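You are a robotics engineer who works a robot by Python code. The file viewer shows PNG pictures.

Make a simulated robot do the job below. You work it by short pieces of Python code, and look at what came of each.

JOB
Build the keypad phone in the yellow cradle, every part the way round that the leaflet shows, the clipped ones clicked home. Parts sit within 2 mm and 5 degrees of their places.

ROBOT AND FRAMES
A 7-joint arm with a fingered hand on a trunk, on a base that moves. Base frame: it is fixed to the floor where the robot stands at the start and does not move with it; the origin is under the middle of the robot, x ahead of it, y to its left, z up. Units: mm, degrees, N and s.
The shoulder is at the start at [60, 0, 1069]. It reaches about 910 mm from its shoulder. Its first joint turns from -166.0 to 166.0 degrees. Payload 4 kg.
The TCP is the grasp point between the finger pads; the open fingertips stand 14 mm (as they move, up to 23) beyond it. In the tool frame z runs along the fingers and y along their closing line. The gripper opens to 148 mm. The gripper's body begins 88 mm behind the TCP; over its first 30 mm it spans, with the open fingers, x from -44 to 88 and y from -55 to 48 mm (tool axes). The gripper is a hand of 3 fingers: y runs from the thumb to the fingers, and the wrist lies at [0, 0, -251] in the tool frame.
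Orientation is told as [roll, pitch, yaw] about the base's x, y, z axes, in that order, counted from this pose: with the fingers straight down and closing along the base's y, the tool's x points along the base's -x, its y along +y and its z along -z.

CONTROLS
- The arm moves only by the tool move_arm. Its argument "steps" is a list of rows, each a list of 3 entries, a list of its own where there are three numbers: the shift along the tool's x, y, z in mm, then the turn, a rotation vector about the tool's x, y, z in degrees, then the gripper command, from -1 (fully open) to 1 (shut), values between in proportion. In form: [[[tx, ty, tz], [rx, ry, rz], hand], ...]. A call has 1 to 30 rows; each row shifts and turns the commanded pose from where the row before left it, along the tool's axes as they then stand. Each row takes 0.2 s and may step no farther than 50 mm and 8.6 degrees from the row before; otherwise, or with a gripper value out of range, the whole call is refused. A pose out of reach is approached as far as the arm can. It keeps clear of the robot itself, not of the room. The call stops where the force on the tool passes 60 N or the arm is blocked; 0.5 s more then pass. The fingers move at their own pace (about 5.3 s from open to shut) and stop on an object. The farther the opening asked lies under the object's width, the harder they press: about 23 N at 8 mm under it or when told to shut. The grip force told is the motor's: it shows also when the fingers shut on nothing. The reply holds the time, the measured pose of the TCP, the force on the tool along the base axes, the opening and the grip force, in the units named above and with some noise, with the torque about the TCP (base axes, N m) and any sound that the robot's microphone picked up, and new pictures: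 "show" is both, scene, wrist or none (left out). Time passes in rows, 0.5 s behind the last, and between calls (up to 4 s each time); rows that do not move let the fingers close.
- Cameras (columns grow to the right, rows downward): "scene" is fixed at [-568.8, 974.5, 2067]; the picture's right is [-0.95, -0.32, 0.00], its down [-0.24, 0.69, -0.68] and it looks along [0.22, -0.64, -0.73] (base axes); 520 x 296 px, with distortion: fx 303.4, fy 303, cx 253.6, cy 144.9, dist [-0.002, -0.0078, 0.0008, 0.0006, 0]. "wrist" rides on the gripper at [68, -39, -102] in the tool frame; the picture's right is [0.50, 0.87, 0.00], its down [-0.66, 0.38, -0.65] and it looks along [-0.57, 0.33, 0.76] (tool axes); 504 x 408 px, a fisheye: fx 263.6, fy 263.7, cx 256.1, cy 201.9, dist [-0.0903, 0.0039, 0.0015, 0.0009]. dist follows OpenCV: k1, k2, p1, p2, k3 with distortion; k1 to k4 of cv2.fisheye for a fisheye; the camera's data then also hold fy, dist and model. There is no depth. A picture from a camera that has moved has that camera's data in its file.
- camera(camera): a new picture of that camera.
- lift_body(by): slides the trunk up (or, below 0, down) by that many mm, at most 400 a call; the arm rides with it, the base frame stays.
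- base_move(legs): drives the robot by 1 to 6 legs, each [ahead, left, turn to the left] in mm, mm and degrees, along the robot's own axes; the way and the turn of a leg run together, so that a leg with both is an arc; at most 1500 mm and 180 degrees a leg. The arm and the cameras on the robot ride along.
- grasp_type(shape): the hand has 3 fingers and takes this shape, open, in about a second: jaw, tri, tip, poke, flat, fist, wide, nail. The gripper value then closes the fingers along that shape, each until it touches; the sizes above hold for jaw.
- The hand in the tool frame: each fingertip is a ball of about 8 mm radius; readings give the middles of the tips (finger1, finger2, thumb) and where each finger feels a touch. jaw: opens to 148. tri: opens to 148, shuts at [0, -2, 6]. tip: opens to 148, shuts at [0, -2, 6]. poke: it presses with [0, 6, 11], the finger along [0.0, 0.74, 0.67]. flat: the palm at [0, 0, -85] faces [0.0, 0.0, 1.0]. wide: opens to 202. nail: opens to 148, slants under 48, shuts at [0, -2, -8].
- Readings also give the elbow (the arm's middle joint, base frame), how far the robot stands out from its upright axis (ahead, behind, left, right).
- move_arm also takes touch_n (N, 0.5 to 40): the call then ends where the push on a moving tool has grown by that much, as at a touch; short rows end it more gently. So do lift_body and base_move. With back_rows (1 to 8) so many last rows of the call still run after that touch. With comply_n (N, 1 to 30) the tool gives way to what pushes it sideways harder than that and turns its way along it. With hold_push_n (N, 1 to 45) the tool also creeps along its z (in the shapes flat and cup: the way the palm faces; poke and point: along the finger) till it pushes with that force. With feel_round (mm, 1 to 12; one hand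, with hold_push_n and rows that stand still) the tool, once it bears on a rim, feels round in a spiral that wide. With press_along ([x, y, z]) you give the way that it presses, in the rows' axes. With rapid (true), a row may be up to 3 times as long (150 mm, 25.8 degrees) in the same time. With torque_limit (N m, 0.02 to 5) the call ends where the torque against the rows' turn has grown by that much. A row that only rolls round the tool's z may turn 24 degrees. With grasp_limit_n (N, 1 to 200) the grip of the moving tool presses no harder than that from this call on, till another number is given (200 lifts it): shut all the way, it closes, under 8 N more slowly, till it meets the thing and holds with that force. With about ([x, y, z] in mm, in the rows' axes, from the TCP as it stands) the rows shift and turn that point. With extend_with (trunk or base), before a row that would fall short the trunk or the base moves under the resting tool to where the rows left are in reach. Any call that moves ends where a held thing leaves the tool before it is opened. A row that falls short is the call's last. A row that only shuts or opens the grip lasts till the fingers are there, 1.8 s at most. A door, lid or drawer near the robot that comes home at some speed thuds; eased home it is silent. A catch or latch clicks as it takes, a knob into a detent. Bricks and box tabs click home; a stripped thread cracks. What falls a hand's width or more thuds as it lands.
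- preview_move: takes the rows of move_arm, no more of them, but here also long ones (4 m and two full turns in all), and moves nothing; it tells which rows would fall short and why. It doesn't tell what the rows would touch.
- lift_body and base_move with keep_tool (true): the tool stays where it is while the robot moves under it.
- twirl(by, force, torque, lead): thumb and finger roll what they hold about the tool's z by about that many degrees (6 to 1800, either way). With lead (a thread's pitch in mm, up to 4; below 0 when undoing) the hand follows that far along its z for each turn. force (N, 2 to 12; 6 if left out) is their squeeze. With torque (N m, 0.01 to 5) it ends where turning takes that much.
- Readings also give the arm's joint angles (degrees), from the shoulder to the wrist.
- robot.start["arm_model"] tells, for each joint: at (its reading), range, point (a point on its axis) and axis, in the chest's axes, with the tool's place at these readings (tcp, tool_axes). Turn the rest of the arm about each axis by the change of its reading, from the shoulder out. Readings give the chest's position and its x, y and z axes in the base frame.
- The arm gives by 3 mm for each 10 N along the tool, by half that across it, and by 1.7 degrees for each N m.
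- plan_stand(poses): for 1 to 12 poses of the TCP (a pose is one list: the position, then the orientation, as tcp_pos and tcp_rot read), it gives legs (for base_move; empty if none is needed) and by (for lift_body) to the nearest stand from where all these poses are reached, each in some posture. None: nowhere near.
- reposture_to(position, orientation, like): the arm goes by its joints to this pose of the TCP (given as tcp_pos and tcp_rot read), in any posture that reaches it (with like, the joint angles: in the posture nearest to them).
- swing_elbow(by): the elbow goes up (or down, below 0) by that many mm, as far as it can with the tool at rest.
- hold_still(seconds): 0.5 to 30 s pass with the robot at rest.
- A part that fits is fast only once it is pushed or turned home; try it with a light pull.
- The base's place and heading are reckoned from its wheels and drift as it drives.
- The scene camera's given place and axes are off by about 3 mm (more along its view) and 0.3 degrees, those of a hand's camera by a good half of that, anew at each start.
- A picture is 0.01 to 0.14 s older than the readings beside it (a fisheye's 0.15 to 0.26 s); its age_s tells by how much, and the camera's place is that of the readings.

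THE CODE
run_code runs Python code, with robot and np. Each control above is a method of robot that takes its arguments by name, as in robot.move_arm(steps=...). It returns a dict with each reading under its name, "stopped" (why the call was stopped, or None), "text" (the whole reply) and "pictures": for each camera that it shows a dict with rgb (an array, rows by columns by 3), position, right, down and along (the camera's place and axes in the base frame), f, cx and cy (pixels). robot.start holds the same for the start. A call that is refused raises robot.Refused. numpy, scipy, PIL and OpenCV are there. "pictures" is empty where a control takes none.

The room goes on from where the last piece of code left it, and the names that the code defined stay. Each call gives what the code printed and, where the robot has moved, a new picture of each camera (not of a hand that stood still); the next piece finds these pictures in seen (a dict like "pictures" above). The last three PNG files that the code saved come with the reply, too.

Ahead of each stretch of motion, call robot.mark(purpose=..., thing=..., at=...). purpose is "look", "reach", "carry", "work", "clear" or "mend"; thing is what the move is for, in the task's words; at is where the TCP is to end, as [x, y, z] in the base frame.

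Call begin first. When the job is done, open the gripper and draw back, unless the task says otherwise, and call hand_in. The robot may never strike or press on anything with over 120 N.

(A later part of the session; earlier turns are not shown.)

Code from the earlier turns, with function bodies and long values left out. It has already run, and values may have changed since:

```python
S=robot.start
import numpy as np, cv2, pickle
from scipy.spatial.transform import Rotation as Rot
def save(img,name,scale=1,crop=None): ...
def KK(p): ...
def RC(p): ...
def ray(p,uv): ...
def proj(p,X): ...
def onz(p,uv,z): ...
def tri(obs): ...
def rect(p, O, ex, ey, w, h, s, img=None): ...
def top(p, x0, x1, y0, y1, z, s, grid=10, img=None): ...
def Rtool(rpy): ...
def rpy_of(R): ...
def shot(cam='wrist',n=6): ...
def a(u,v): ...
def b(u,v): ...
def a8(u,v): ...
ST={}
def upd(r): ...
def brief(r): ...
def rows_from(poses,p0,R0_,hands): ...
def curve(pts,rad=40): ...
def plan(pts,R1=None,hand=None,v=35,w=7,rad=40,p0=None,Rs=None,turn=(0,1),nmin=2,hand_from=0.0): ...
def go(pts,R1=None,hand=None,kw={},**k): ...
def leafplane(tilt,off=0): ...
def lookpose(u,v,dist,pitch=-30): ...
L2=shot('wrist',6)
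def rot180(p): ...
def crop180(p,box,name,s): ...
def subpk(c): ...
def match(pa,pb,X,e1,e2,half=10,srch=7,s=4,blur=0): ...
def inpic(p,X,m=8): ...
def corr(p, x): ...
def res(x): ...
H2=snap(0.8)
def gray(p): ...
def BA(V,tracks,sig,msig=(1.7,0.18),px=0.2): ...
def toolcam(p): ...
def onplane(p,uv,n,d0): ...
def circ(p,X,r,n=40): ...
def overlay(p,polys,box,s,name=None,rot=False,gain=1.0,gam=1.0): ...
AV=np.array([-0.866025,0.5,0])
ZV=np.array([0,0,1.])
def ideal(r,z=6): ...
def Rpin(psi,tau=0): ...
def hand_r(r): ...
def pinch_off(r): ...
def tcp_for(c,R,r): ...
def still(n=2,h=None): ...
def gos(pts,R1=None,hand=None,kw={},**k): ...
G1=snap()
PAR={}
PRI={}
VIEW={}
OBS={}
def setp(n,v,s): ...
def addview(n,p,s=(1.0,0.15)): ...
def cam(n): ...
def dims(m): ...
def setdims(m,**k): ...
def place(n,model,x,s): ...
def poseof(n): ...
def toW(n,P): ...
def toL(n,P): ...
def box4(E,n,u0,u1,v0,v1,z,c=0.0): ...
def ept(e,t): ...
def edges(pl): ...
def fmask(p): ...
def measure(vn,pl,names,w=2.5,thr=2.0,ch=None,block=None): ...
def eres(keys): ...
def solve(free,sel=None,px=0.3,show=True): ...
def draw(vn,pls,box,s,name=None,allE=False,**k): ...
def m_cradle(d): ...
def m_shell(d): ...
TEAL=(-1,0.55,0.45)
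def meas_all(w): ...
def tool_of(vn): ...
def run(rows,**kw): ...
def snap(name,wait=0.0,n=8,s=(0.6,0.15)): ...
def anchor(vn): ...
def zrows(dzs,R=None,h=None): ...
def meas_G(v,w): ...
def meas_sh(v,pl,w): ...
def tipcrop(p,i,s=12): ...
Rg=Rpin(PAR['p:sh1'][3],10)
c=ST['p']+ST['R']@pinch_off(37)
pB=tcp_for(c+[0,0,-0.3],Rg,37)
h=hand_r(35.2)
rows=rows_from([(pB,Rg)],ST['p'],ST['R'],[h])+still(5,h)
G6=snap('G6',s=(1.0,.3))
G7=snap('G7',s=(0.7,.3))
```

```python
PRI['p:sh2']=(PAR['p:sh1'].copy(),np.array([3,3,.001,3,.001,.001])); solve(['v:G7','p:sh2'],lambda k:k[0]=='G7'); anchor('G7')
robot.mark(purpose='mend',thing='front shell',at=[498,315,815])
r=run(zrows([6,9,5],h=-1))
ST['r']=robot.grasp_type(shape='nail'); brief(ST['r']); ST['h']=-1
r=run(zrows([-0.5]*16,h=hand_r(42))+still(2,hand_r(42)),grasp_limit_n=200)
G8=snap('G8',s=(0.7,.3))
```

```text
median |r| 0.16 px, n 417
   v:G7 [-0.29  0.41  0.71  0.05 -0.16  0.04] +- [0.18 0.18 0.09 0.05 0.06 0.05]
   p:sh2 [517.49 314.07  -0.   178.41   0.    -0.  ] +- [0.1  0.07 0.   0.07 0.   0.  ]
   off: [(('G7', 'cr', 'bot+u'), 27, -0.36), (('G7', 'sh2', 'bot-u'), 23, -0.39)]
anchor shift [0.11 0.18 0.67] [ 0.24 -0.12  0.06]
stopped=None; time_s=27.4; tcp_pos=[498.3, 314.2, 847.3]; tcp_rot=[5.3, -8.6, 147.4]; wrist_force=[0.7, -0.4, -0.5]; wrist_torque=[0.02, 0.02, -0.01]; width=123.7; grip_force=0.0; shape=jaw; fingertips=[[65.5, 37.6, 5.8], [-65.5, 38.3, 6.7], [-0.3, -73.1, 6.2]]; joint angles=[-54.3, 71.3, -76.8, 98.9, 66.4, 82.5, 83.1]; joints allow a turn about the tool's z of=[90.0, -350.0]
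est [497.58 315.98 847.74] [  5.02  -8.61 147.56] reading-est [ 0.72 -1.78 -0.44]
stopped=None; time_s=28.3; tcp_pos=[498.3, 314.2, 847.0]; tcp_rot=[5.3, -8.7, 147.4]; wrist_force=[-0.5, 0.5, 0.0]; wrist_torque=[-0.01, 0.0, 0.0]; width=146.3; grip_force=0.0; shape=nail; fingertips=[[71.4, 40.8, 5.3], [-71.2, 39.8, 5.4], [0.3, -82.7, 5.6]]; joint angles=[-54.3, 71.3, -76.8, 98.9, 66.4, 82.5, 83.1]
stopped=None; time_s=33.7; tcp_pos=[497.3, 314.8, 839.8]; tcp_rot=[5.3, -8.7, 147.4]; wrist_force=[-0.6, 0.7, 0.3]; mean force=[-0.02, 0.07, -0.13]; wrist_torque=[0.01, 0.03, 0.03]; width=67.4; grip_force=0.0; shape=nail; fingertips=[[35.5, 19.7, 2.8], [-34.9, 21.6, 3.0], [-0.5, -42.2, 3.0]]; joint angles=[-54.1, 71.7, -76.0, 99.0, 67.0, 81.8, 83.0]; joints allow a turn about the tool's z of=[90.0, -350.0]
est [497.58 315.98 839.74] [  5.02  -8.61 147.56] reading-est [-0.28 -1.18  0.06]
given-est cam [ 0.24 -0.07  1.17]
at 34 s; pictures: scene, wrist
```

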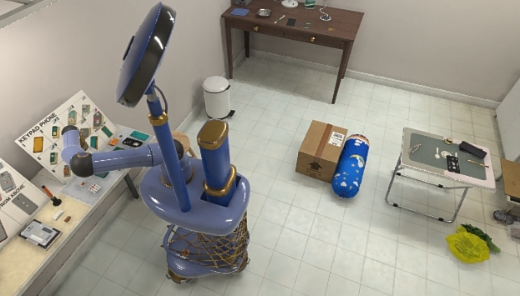

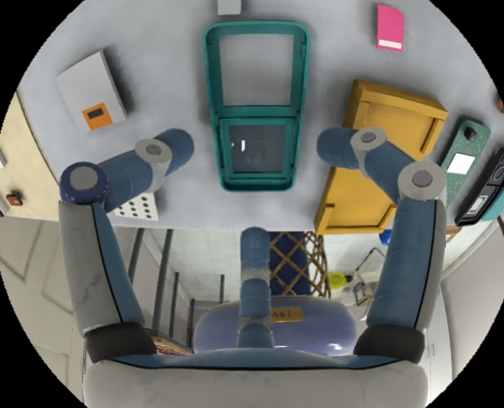

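```python
for w in(4,2):
    meas_G('G8',w); meas_sh('G8','sh2',w); solve(['v:G8'],lambda k:k[0]=='G8',show=w==2)
anchor('G8')
def ztip(r): return float(np.interp(r,[32,41.7,45,82],[-8,3,6,6]))
def pinch_off(r): return -0.5*r*AV+ztip(r)*ZV
Rg=Rpin(PAR['p:sh2'][3],5)
pB=tcp_for(toW('sh2',[9.5,0,8.6+9]),Rg,36.5); print(ST['p'],pB)
gos([pB],Rg,hand=hand_r(37.5),v=6)
G9=snap('G9',s=(0.7,.3))
for w in(4,2):
    meas_G('G9',w); meas_sh('G9','sh2',w); solve(['v:G9'],lambda k:k[0]=='G9',show=w==2)
anchor('G9')
print('tips in shell frame',toL('sh2',ST['p']+G9['tips']@ST['R'].T).round(2))
save(np.vstack([np.hstack([tipcrop(p,i) for i in (2,1,0)]) for p in (G7,G8,G9)]),'a.png')
```

```text
median |r| 0.14 px, n 432
   v:G8 [-0.08  0.62 -0.31 -0.01  0.11  0.09] +- [0.14 0.13 0.07 0.05 0.05 0.04]
   off: []
anchor shift [-0.18 -0.16  0.71] [-0.13  0.02  0.03]
[497.39609081 315.81828675 840.44829145] [489.56636649 314.84913339 819.58779791]
stopped=None; time_s=35.6; tcp_pos=[490.6, 313.7, 819.5]; tcp_rot=[2.9, -4.4, 148.2]; wrist_force=[1.0, -0.5, -0.3]; mean force=[-0.05, 0.39, -0.03]; wrist_torque=[0.01, -0.02, -0.01]; width=58.2; grip_force=0.1; shape=nail; fingertips=[[32.2, 18.6, -2.0], [-31.9, 18.9, -2.2], [-0.2, -36.9, -2.0]]; joint angles=[-57.5, 72.6, -75.5, 105.9, 72.6, 75.6, 78.5]; joints allow a turn about the tool's z of=[90.0, -350.0]
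est [489.57 314.85 819.59] [  2.5   -4.33 148.31] reading-est [ 1.03 -1.15 -0.09]
given-est cam [ 1.47  0.77 -0.16]
median |r| 0.13 px, n 473
   v:G9 [-0.43 -1.12  0.14 -0.13  0.08  0.08] +- [0.11 0.1  0.06 0.04 0.04 0.03]
   off: [(('G9', 'sh2', 'bot-u'), 24, 1.25)]
anchor shift [ 0.48  0.21 -0.71] [-0.11  0.13  0.01]
tips in shell frame [[  8.76  31.98  15.99]
 [ 64.19   0.18  21.1 ]
 [  9.08 -32.29  15.89]]
at 36 s; pictures: scene, wrist, a.png
```

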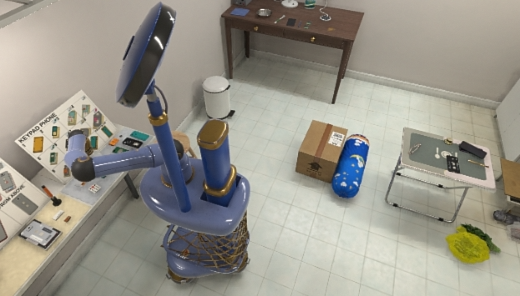

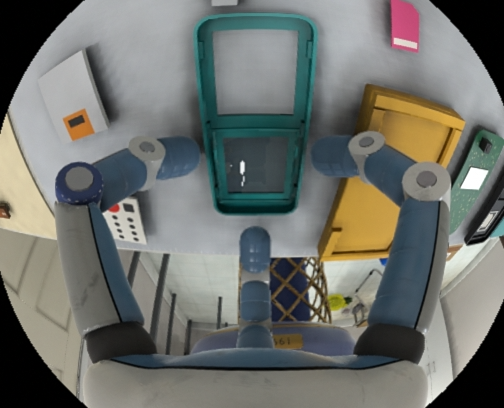

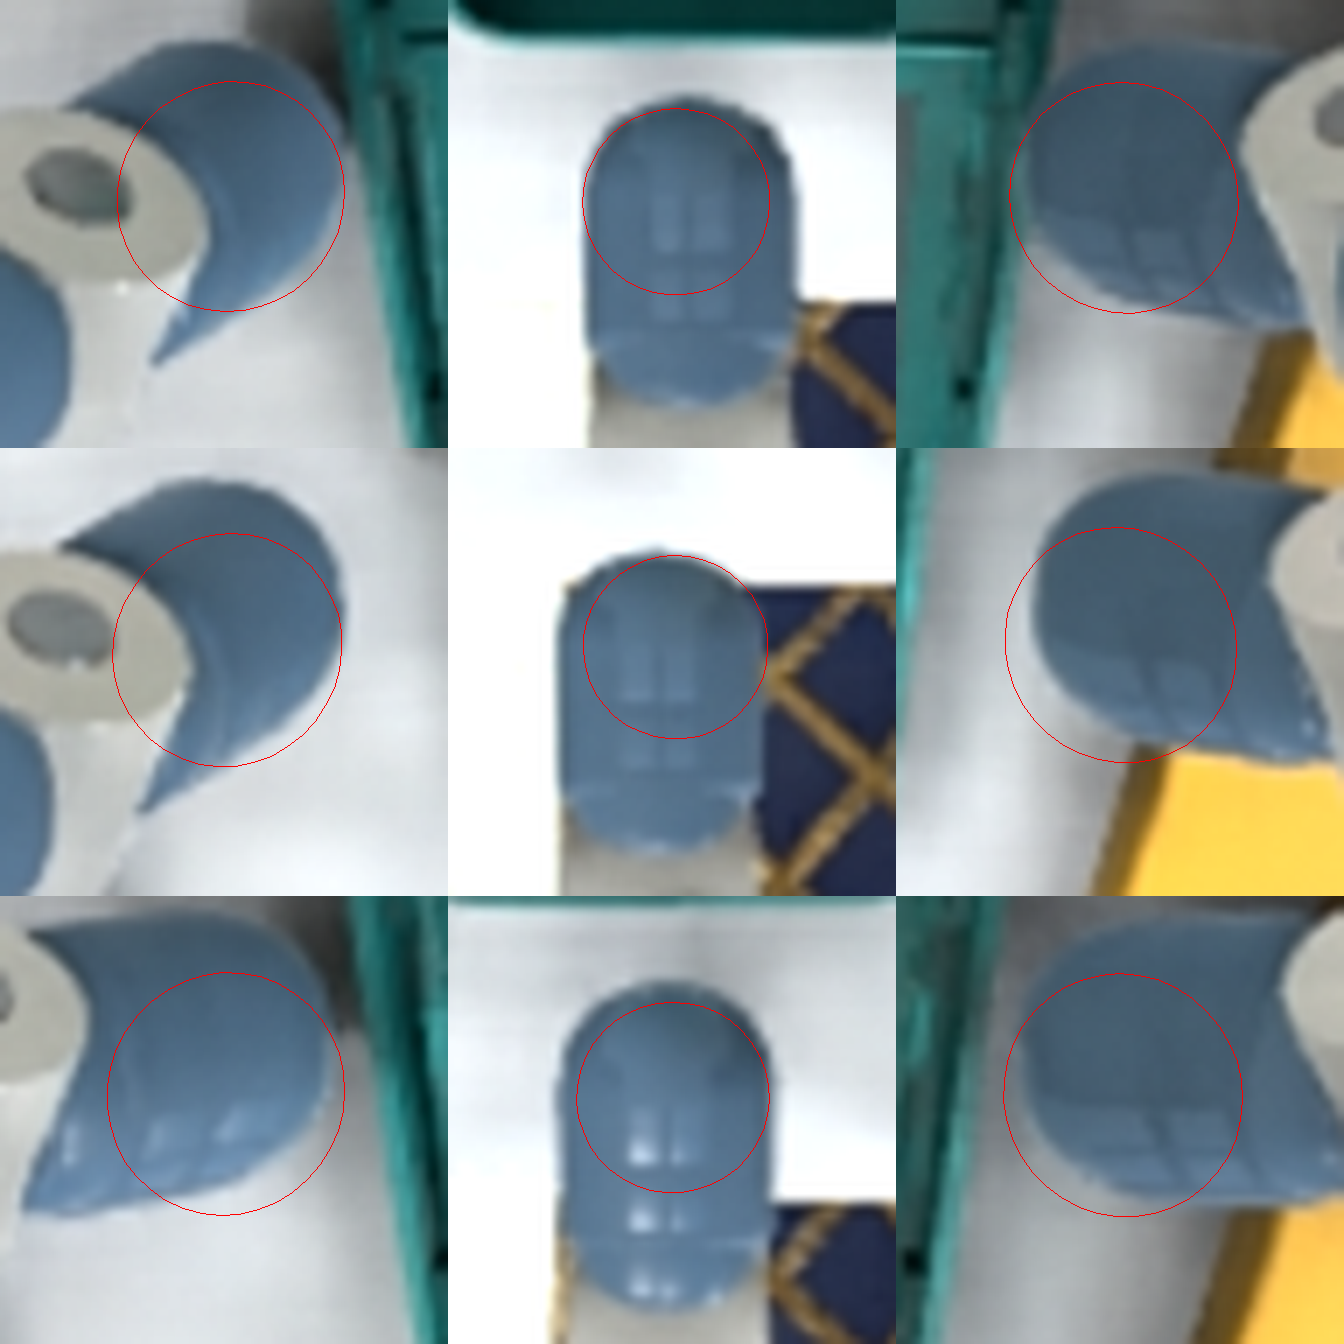

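```python
r=run(zrows([-2,-2.5,-1.5,-0.7])+still(5),hold_push_n=3)
G10=snap('G10',s=(1.0,.3))
PAR['p:sh1']=PAR['p:sh2'].copy()
def chk(v,pl='sh1'):
    for w in(4,2):
        meas_G(v,w); meas_sh(v,pl,w); OBS.pop((v,pl,'bot-u',0),None); solve(['v:'+v,'p:'+pl],lambda k:k[0]==v,show=w==2)
    anchor(v)
    print('tips in part frame',toL(pl,ST['p']+VIEW[v]['tips']@ST['R'].T).round(2).tolist())
    print('touch in part frame',[None if t is None else toL(pl,ST['p']+ST['R']@np.array(t)).round(1).tolist() for t in ST['r'].get('touch',[])])
chk('G10')
```

```text
(pose from readings)
stopped=None; time_s=37.6; tcp_pos=[489.7, 312.9, 814.3]; tcp_rot=[2.8, -4.2, 148.2]; wrist_force=[-1.4, 0.2, 3.6]; mean force=[-0.76, 0.66, 3.91]; wrist_torque=[-0.2, -0.12, 0.01]; width=58.9; grip_force=0.0; shape=nail; fingertips=[[32.0, 19.3, -1.0], [-31.9, 18.9, -2.2], [-0.2, -36.9, -2.0]]; touch=[[48.6, 28.8, -6.4], None, None]; joint angles=[-57.4, 72.9, -74.8, 106.2, 73.3, 74.6, 78.3]; joints allow a turn about the tool's z of=[90.0, -350.0]
est [489.15 314.26 813.68] [  2.57  -4.18 148.31] reading-est [ 0.55 -1.36  0.62]
given-est cam [ 1.05 -0.26 -0.9 ]
median |r| 0.17 px, n 453
   p:sh1 [517.52 314.06  -0.   178.4    0.    -0.  ] +- [0.09 0.07 0.   0.07 0.   0.  ]
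   v:G10 [-0.59 -1.19  0.34  0.07 -0.05  0.07] +- [0.16 0.16 0.08 0.05 0.06 0.05]
   off: [(('G10', 'cr', 'bot+u'), 28, -0.41), (('G10', 'cr', 'in-u'), 9, 0.4), (('G10', 'sh1', 'rim+u'), 11, 0.5), (('G10', 'sh1', 'hb+u'), 24, -0.37)]
anchor shift [ 0.73  0.68 -1.2 ] [-0.02 -0.07 -0.09]
tips in part frame [[9.62, 32.63, 8.75], [64.42, 0.25, 14.51], [9.24, -32.14, 9.57]]
touch in part frame [[-0.4, 49.2, 13.4], None, None]
at 38 s; pictures: scene, wrist
```

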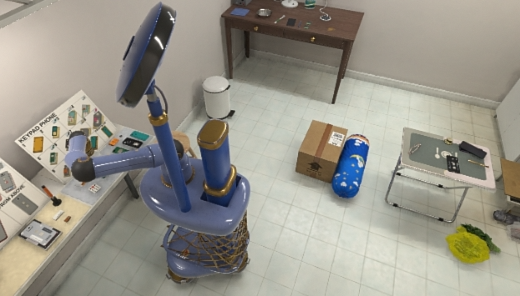

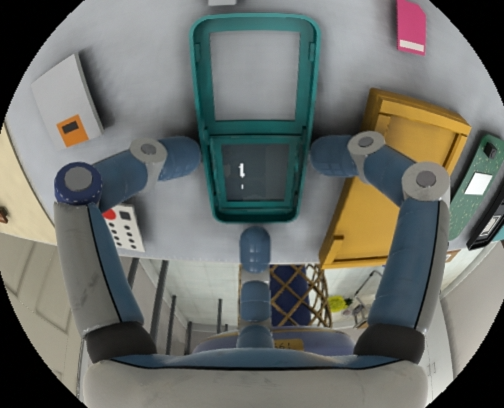

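```python
def wrows(ds,h=None): return [[(ST['R'].T@np.array(d,float)).tolist(),[0,0,0],float(ST['h'] if h is None else h)] for d in ds]
r=run(wrows([[0,1.5,0.8],[0,3,0],[0,2.5,-0.5]]))
r=run(still(5),hold_push_n=3)
G11=snap('G11',s=(1.0,.3))
PAR['p:sh1'][1]+=6.3; PRI['p:sh1'][0][1]+=6.3
chk('G11')
```

```text
stopped=None; time_s=38.6; tcp_pos=[488.9, 320.4, 812.8]; tcp_rot=[2.7, -4.4, 148.1]; wrist_force=[0.5, 0.9, 0.7]; wrist_torque=[0.02, 0.03, 0.01]; width=58.9; grip_force=0.0; shape=nail; fingertips=[[31.5, 19.0, -2.5], [-31.9, 18.9, -2.2], [-0.2, -36.9, -2.0]]; touch=[None, None, [4.4, -36.6, 8.0]]; joint angles=[-57.9, 72.7, -74.5, 105.9, 73.2, 74.7, 79.1]; joints allow a turn about the tool's z of=[90.0, -350.0]
est [489.88 321.94 812.78] [  2.54  -4.11 148.22] reading-est [-0.98 -1.54  0.02]
(pose from readings)
stopped=None; time_s=39.8; tcp_pos=[490.0, 320.2, 813.0]; tcp_rot=[2.4, -4.4, 148.2]; wrist_force=[0.9, -0.3, 3.2]; mean force=[0.37, 0.13, 2.09]; wrist_torque=[0.1, -0.09, -0.01]; width=58.9; grip_force=0.0; shape=nail; fingertips=[[31.5, 19.0, -2.5], [-31.9, 18.9, -2.2], [-0.2, -36.9, -2.0]]; touch=[None, None, [5.6, -37.1, 7.3]]; joint angles=[-57.8, 72.6, -74.4, 106.0, 73.4, 74.6, 78.9]; joints allow a turn about the tool's z of=[90.0, -350.0]
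est [490.98 321.74 812.98] [  2.24  -4.11 148.32] reading-est [-0.98 -1.54  0.02]
given-est cam [-1.2  -1.72 -1.63]
median |r| 0.15 px, n 436
   p:sh1 [517.41 320.03  -0.   177.85   0.    -0.  ] +- [0.1  0.07 0.   0.07 0.   0.  ]
   v:G11 [ 0.23 -0.32  1.73 -0.18 -0.13 -0.14] +- [0.17 0.17 0.08 0.05 0.06 0.05]
   off: [(('G11', 'cr', 'bot+u'), 27, -0.36), (('G11', 'cr', 'in-u'), 6, 0.45)]
anchor shift [-1.3   0.13 -1.17] [0.19 0.17 0.  ]
tips in part frame [[9.55, 31.24, 9.34], [64.53, 0.01, 13.86], [9.71, -33.02, 9.14]]
touch in part frame [None, None, [5.4, -30.4, -0.6]]
at 40 s; pictures: scene, wrist
```

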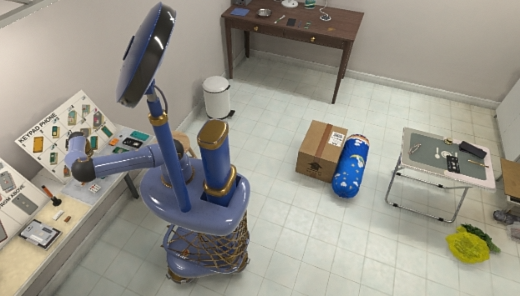

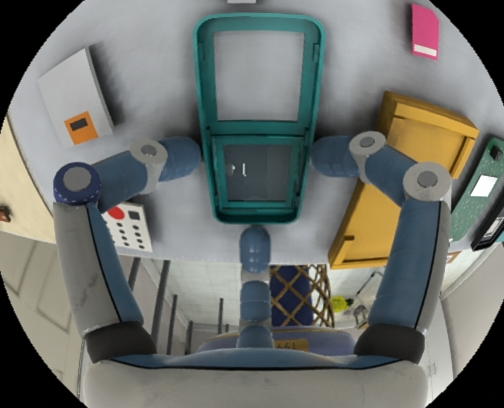

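```python
h=hand_r(32.5)
r=run(still(5,h),grasp_limit_n=4)
G12=snap('G12',s=(1.0,.3))
chk('G12')
```

```text
stopped=None; time_s=41.2; tcp_pos=[489.2, 319.5, 810.9]; tcp_rot=[2.6, -4.4, 148.2]; wrist_force=[1.0, 0.9, 1.2]; mean force=[0.1, -0.1, 1.52]; wrist_torque=[-0.01, -0.01, -0.02]; width=54.1; grip_force=3.8; shape=nail; fingertips=[[29.2, 16.4, -3.9], [-29.4, 15.7, -4.2], [0.0, -34.0, -3.7]]; touch=[[28.1, 12.4, 0.3], [-24.6, 17.2, 4.1], [3.4, -29.2, -1.7]]; joint angles=[-57.9, 72.7, -74.3, 105.9, 73.3, 74.6, 79.1]; joints allow a turn about the tool's z of=[90.0, -350.0]
est [489.68 321.87 811.81] [  2.17  -4.36 148.33] reading-est [-0.48 -2.37 -0.91]
given-est cam [ 0.91 -0.83  0.01]
median |r| 0.14 px, n 427
   p:sh1 [517.04 320.99  -0.   177.68   0.    -0.  ] +- [0.1  0.08 0.   0.07 0.   0.  ]
   v:G12 [-0.22 -0.82  0.67 -0.19  0.11  0.12] +- [0.17 0.17 0.09 0.05 0.06 0.05]
   off: [(('G12', 'cr', 'bot+u'), 26, -0.37), (('G12', 'cr', 'midR'), 2, 0.38), (('G12', 'cr', 'in-u'), 5, 0.4)]
anchor shift [-0.21 -0.02 -0.77] [-0.16  0.19 -0.01]
tips in part frame [[9.86, 28.85, 10.07], [60.4, -0.42, 14.88], [10.68, -29.39, 10.02]]
touch in part frame [[9.2, 24.8, 5.8], [57.7, 3.2, 6.3], [10.2, -23.5, 8.0]]
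at 41 s; pictures: scene, wrist
```

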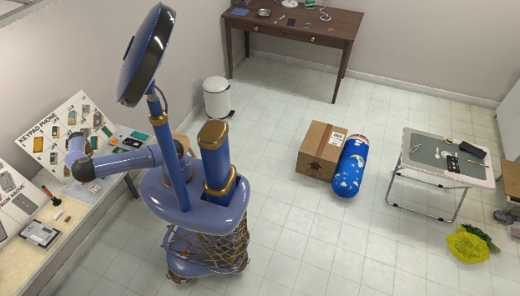

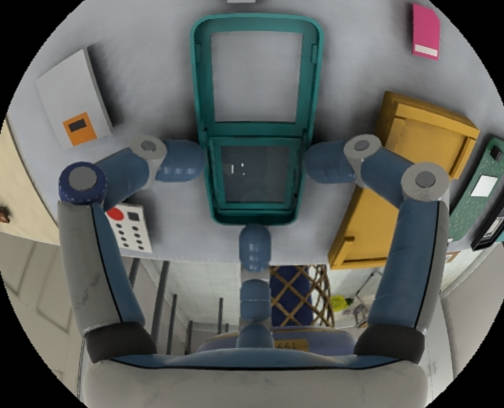

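```python
robot.mark(purpose='carry',thing='front shell',at=[504,233,820])
r=run(zrows([2,3,2])+still(2))
G13=snap('G13',s=(1.0,.3))
place('sh3','sh',PAR['p:sh1']+[0,0,6,0,0,0],[3,3,5,3,8,3])
for w in(5,3): meas_G('G13',3); meas_sh('G13','sh3',w); OBS.pop(('G13','sh3','bot-u',0),None); solve(['v:G13','p:sh3'],lambda k:k[0]=='G13',show=False)
chk('G13','sh3')
draw('G13',['sh3','cr'],(130,0,490,270),4,'a.png');
```

```text
stopped=None; time_s=42.3; tcp_pos=[489.5, 319.4, 819.4]; tcp_rot=[2.6, -4.4, 148.2]; wrist_force=[-0.1, 0.3, 0.1]; mean force=[-0.18, -0.03, -0.48]; wrist_torque=[0.02, -0.03, 0.0]; width=52.2; grip_force=4.3; shape=nail; fingertips=[[28.8, 17.2, -4.4], [-26.2, 14.9, -5.9], [-0.5, -34.4, -5.0]]; touch=[[28.9, 11.6, 3.6], None, [5.4, -31.4, 3.0]]; joint angles=[-58.1, 72.0, -75.0, 105.9, 72.4, 75.0, 79.4]; joints allow a turn about the tool's z of=[90.0, -350.0]
est [489.47 321.85 818.04] [  2.4   -4.44 148.3 ] reading-est [ 0.03 -2.45  1.36]
given-est cam [ 0.3  -0.76  1.26]
median |r| 0.20 px, n 383
   v:G13 [-0.13 -1.15  0.28 -0.15  0.13  0.29] +- [0.18 0.41 0.21 0.1  0.08 0.11]
   p:sh3 [516.89 321.02   4.11 177.71   0.48   2.11] +- [0.12 0.15 0.33 0.09 0.14 0.32]
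   off: [(('G13', 'sh3', 'wt-u'), 20, 0.41), (('G13', 'sh3', 'ht-u'), 24, -0.39), (('G13', 'sh3', 'hb+u'), 8, -0.78)]
anchor shift [ 0.35 -0.21 -0.79] [-0.3   0.16 -0.1 ]
tips in part frame [[10.01, 30.04, 11.82], [56.41, 1.24, 18.91], [10.12, -29.24, 14.41]]
touch in part frame [[8.0, 24.9, 3.7], None, [7.3, -24.0, 5.9]]
at 42 s; pictures: scene, wrist, a.png
```

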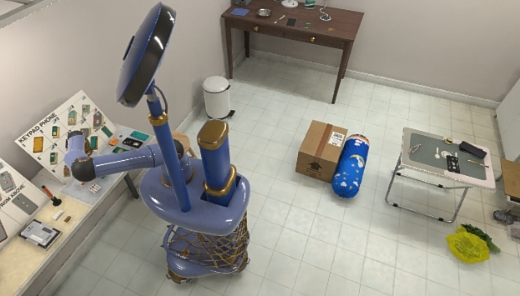

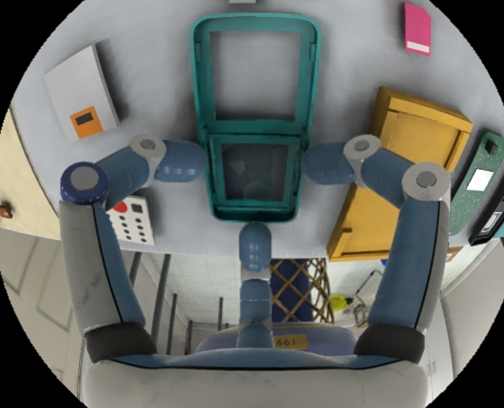

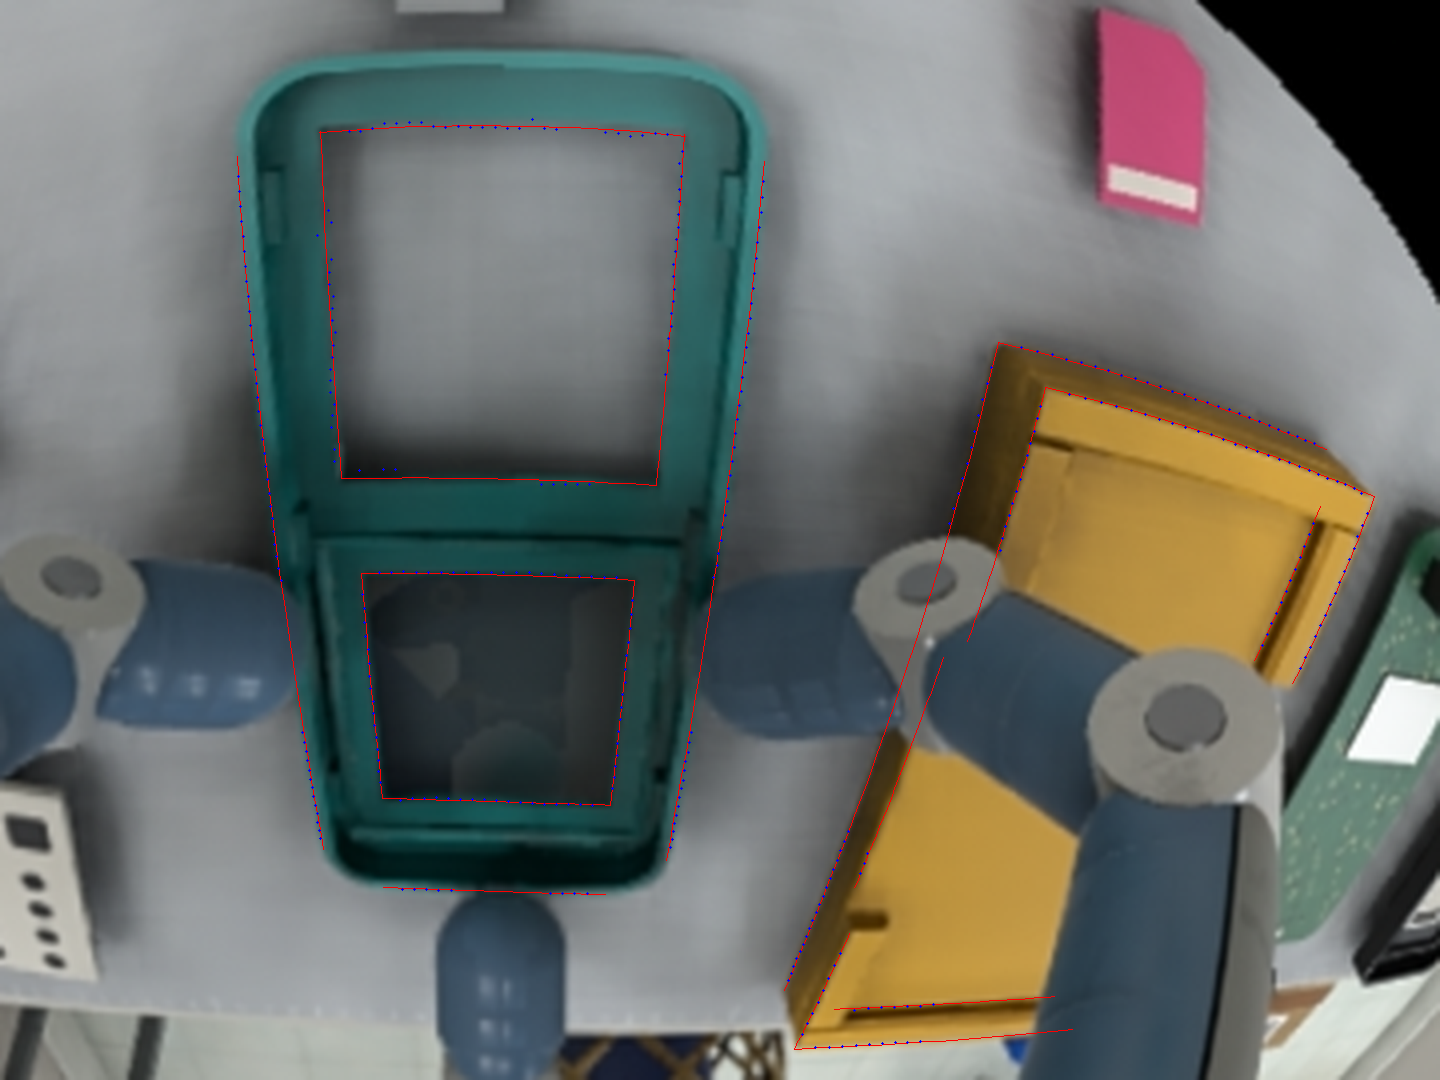

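```python
G14=snap('G14',wait=1.0,s=(1.0,.3))
place('sh4','sh',PAR['p:sh3'],[3,3,5,3,8,3])
def meas_shair(v,pl,w):
    measure(v,pl,[('rim+v',-1),('rim+u',-1),('rim-u',1),('rim-v',1),('wt+u',1),('wt-u',-1),('wt+v',1),('wt-v',-1),('ht-u',-1),('hb+u',1),('hb+v',1),('hb-v',-1)],w,ch=TEAL)
for v,pl in(('G13','sh3'),('G14','sh4')):
    for w in(3,2): meas_G(v,w); meas_shair(v,pl,w); solve(['v:'+v,'p:'+pl],lambda k:k[0]==v,show=w==2)
    p,R=tool_of(v); print('tips',toL(pl,p+VIEW[v]['tips']@R.T).round(2).tolist(), 'tcp',toL(pl,p).round(2))
anchor('G14')
save(128+3*(G14['rgb']-G13['rgb']),'a.png',2)
```

```text
stopped=None; time_s=43.3; tcp_pos=[489.5, 319.4, 819.3]; tcp_rot=[2.6, -4.4, 148.2]; wrist_force=[-0.5, 1.2, -0.9]; mean force=[0.22, 0.08, -0.16]; wrist_torque=[0.02, 0.01, -0.01]; width=52.2; grip_force=3.4; shape=nail; fingertips=[[28.8, 17.2, -4.4], [-26.2, 14.9, -5.9], [-0.5, -34.4, -5.0]]; touch=[[27.8, 11.0, 3.2], None, [5.2, -30.4, 3.6]]; joint angles=[-58.0, 72.0, -75.0, 105.9, 72.4, 75.0, 79.4]
given-est cam [-0.2  -0.77  2.08]
median |r| 0.16 px, n 421
   v:G13 [-0.1  -1.2   0.31 -0.16  0.13  0.3 ] +- [0.18 0.41 0.21 0.1  0.08 0.11]
   p:sh3 [517.55 320.94   4.69 177.71   0.48   1.84] +- [0.11 0.15 0.33 0.08 0.13 0.3 ]
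   off: [(('G13', 'sh3', 'hb+u'), 24, -0.53)]
tips [[10.69, 29.94, 11.36], [57.08, 1.09, 18.31], [10.79, -29.36, 13.65]] tcp [27.67  0.74  9.46]
median |r| 0.14 px, n 422
   v:G14 [-0.07 -0.07  0.05 -0.09  0.04  0.09] +- [0.18 0.4  0.2  0.09 0.08 0.11]
   p:sh4 [517.42 320.72   5.   178.     0.08   1.77] +- [0.11 0.14 0.32 0.08 0.13 0.29]
   off: []
tips [[10.94, 29.65, 11.14], [57.2, 0.53, 17.75], [10.72, -29.65, 13.27]] tcp [27.75  0.37  9.06]
anchor shift [-0.14 -0.03  0.06] [-0.1   0.09 -0.04]
at 43 s; pictures: scene, wrist, a.png
```

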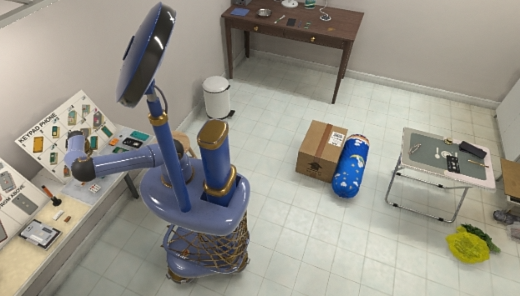

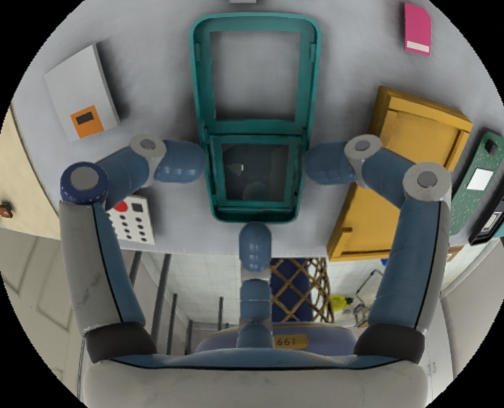

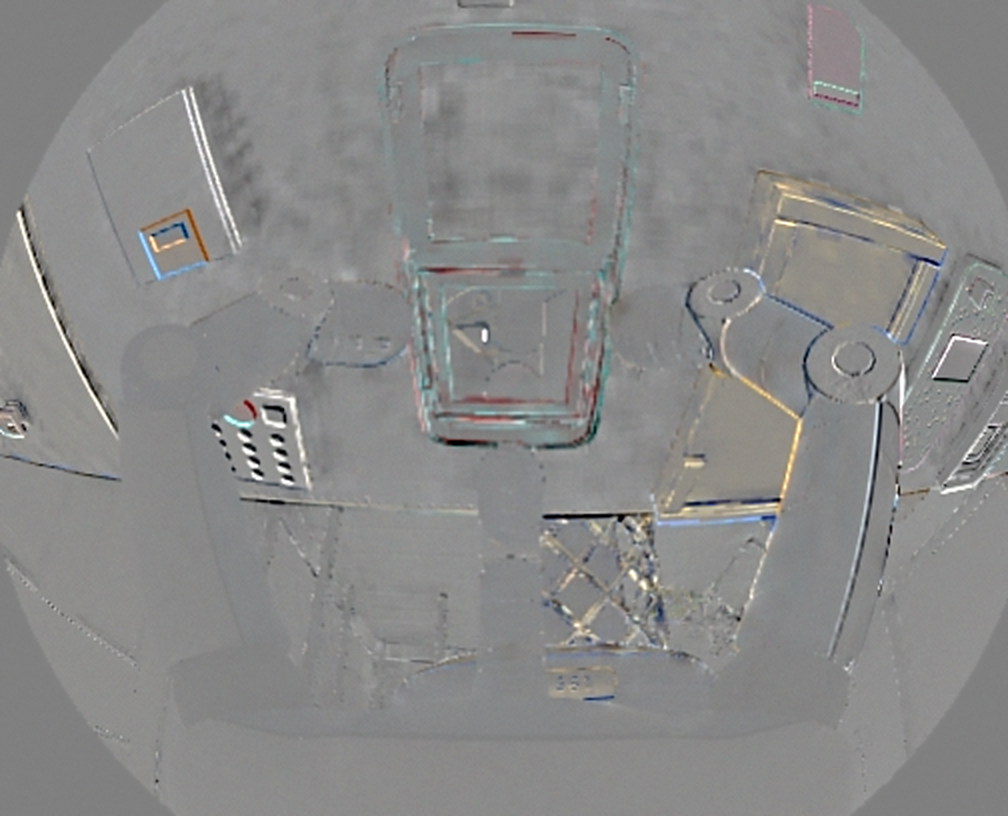

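```python
def inhand(pl):
    t,R=poseof(pl); return ST['R'].T@(t-ST['p']),ST['R'].T@R
def tool_for(ih,t,R):
    Rt=R@ih[1].T; return np.array(t)-Rt@ih[0],Rt
def predict(pl,model,ih,s=(3,3,3,3,3,3)):
    t=ST['p']+ST['R']@ih[0]; R=ST['R']@ih[1]
    place(pl,model,np.r_[t-[0,0,PAR['zmat'][0]],Rot.from_matrix(R).as_euler('ZYX',degrees=True)],s)
ih=inhand('sh4')
pT,RT=tool_for(ih,toW('cr',[0,0,18]),poseof('cr')[1])
print(pT,rpy_of(RT),Rot.from_matrix(RT@ST['R'].T).as_rotvec(degrees=True))
robot.mark(purpose='carry',thing='front shell',at=(pT-[0,0,9]).round().tolist())
p1=ST['p']+[0,0,16]
rows=zrows([3,6,7])+plan([p1+[0,-20,12],pT+[0,10,14],pT],RT,p0=p1,w=8.4,rad=25)
rows+=still(min(3,30-len(rows))); print(len(rows),robot.preview_move(steps=rows)['text'])
assert Rot.from_matrix(RT@ST['R'].T).as_rotvec(degrees=True)[2]>0
r=run(rows)
C1=snap('C1',s=(2.0,.4))
predict('sh5','sh',ih)
draw('C1',['sh5','cr'],(130,0,390,250),5,'a.png',allE=True,rot=True);
```

```text
[504.74874966 232.96280161 830.34233256] [  1.36659949  -5.40134756 -33.427188  ] [  0.00949888   2.76296816 178.29732695]
30 every row is in reach
fingertips at the last pose, as now bent (base frame): [[490.0, 262.0, 834.0], [534.0, 230.0, 840.0], [486.0, 203.0, 835.0]]
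stopped=None; time_s=49.5; tcp_pos=[504.6, 231.0, 831.3]; tcp_rot=[1.3, -5.6, -33.4]; wrist_force=[0.0, 0.7, -0.2]; mean force=[-0.04, -0.03, -0.03]; wrist_torque=[0.0, 0.02, 0.02]; width=52.2; grip_force=3.5; shape=nail; fingertips=[[28.8, 17.2, -4.4], [-26.2, 14.9, -5.9], [-0.5, -34.4, -5.0]]; touch=[[27.7, 10.9, 3.6], None, [4.9, -31.3, 3.2]]; joint angles=[-38.5, 45.2, -50.8, 114.3, 53.7, 40.4, -101.7]; joints allow a turn about the tool's z of=[280.0, -170.0]
est [504.75 232.96 830.34] [  1.37  -5.4  -33.43] reading-est [-0.15 -1.96  0.96]
given-est cam [ 0.33 -0.    1.17]
at 49 s; pictures: scene, wrist, a.png
```

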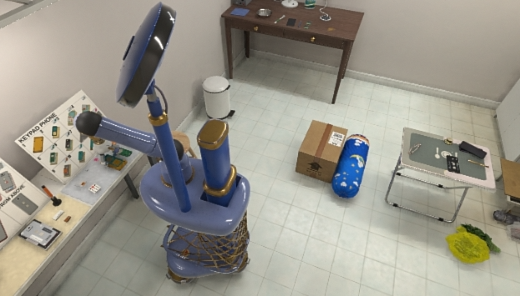

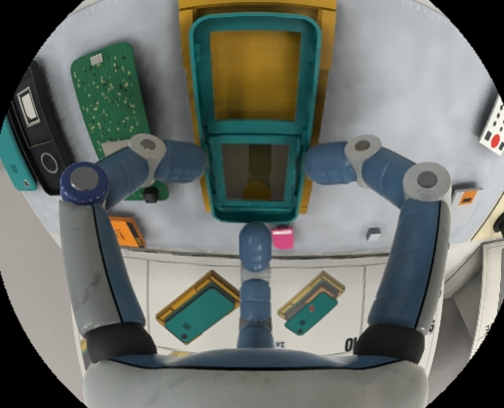

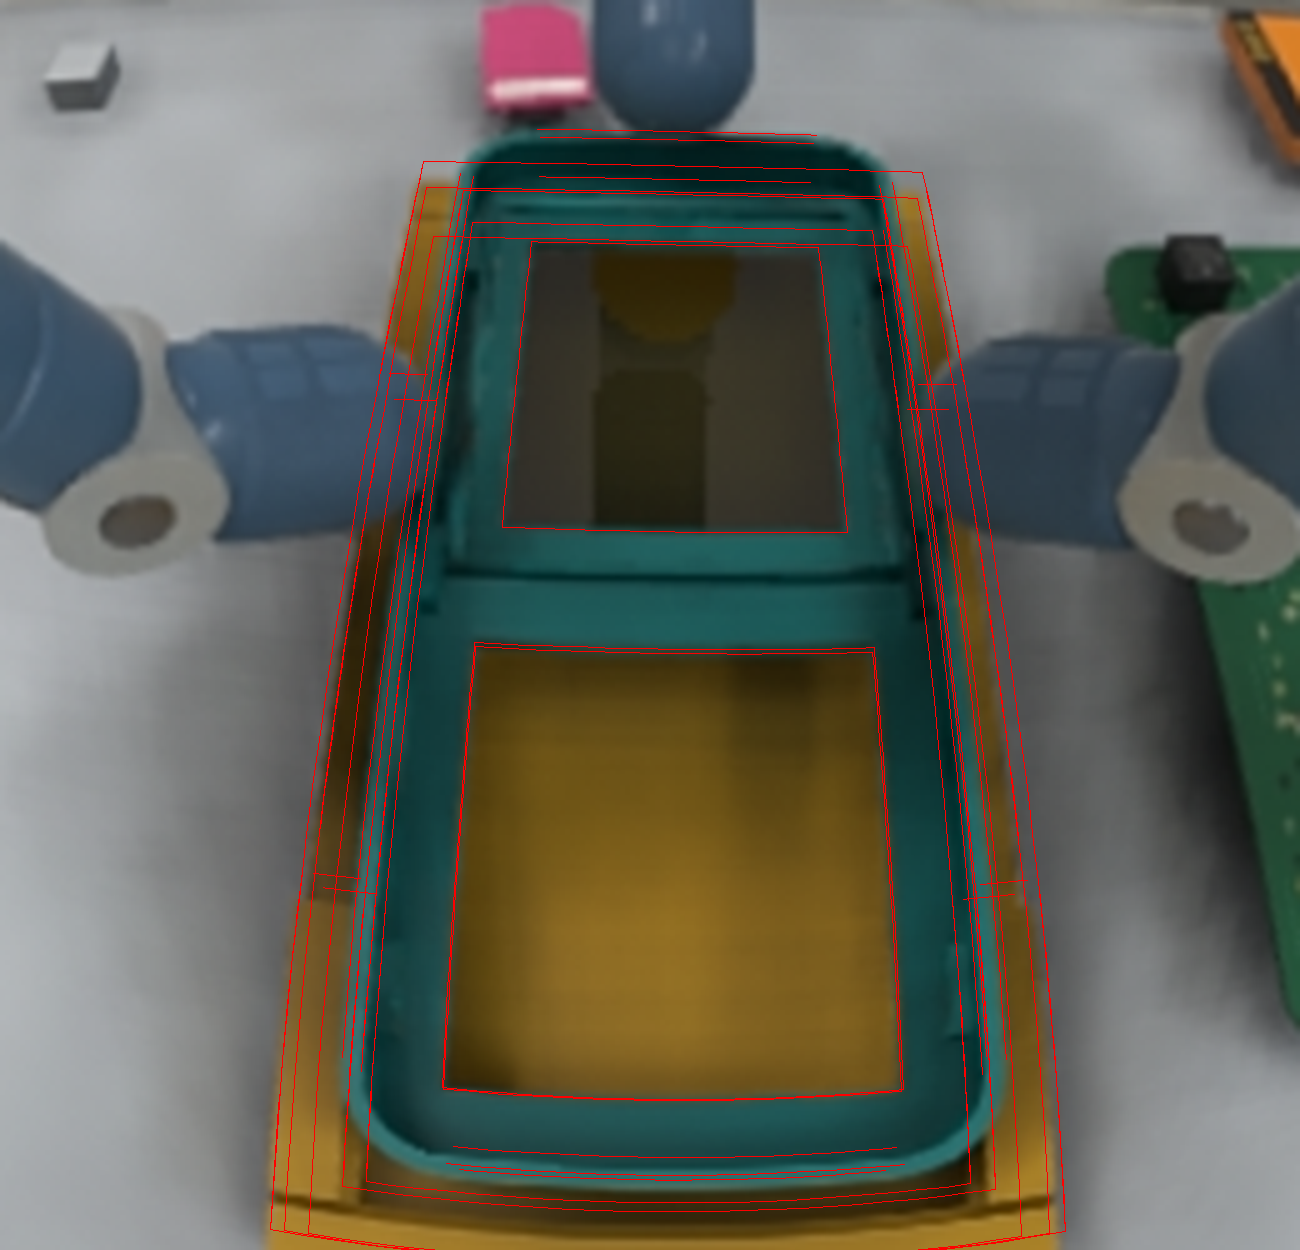

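```python
zm=PAR['zmat'][0]
A=top(cam('C1'),415,545,120,190,zm+9,6,10); B=top(cam('H2'),415,545,120,190,zm+9,6,10); C=top(cam('w1'),415,545,120,190,zm+9,6,10)
save(np.hstack([A,B,C]),'a.png')
A=top(cam('H2'),425,585,375,445,zm+11.5,6,10); B=top(cam('G8'),425,585,375,445,zm+11.5,6,10); C=top(cam('w1'),425,585,375,445,zm+11.5,6,10)
save(np.hstack([A,B,C]),'b.png')
save(np.hstack([top(cam(v),555,600,225,270,zm+9,8,10) for v in('H2','G1','G9','C1')]),'c.png')
```

```text
at 49 s; pictures: a.png, b.png, c.png
```

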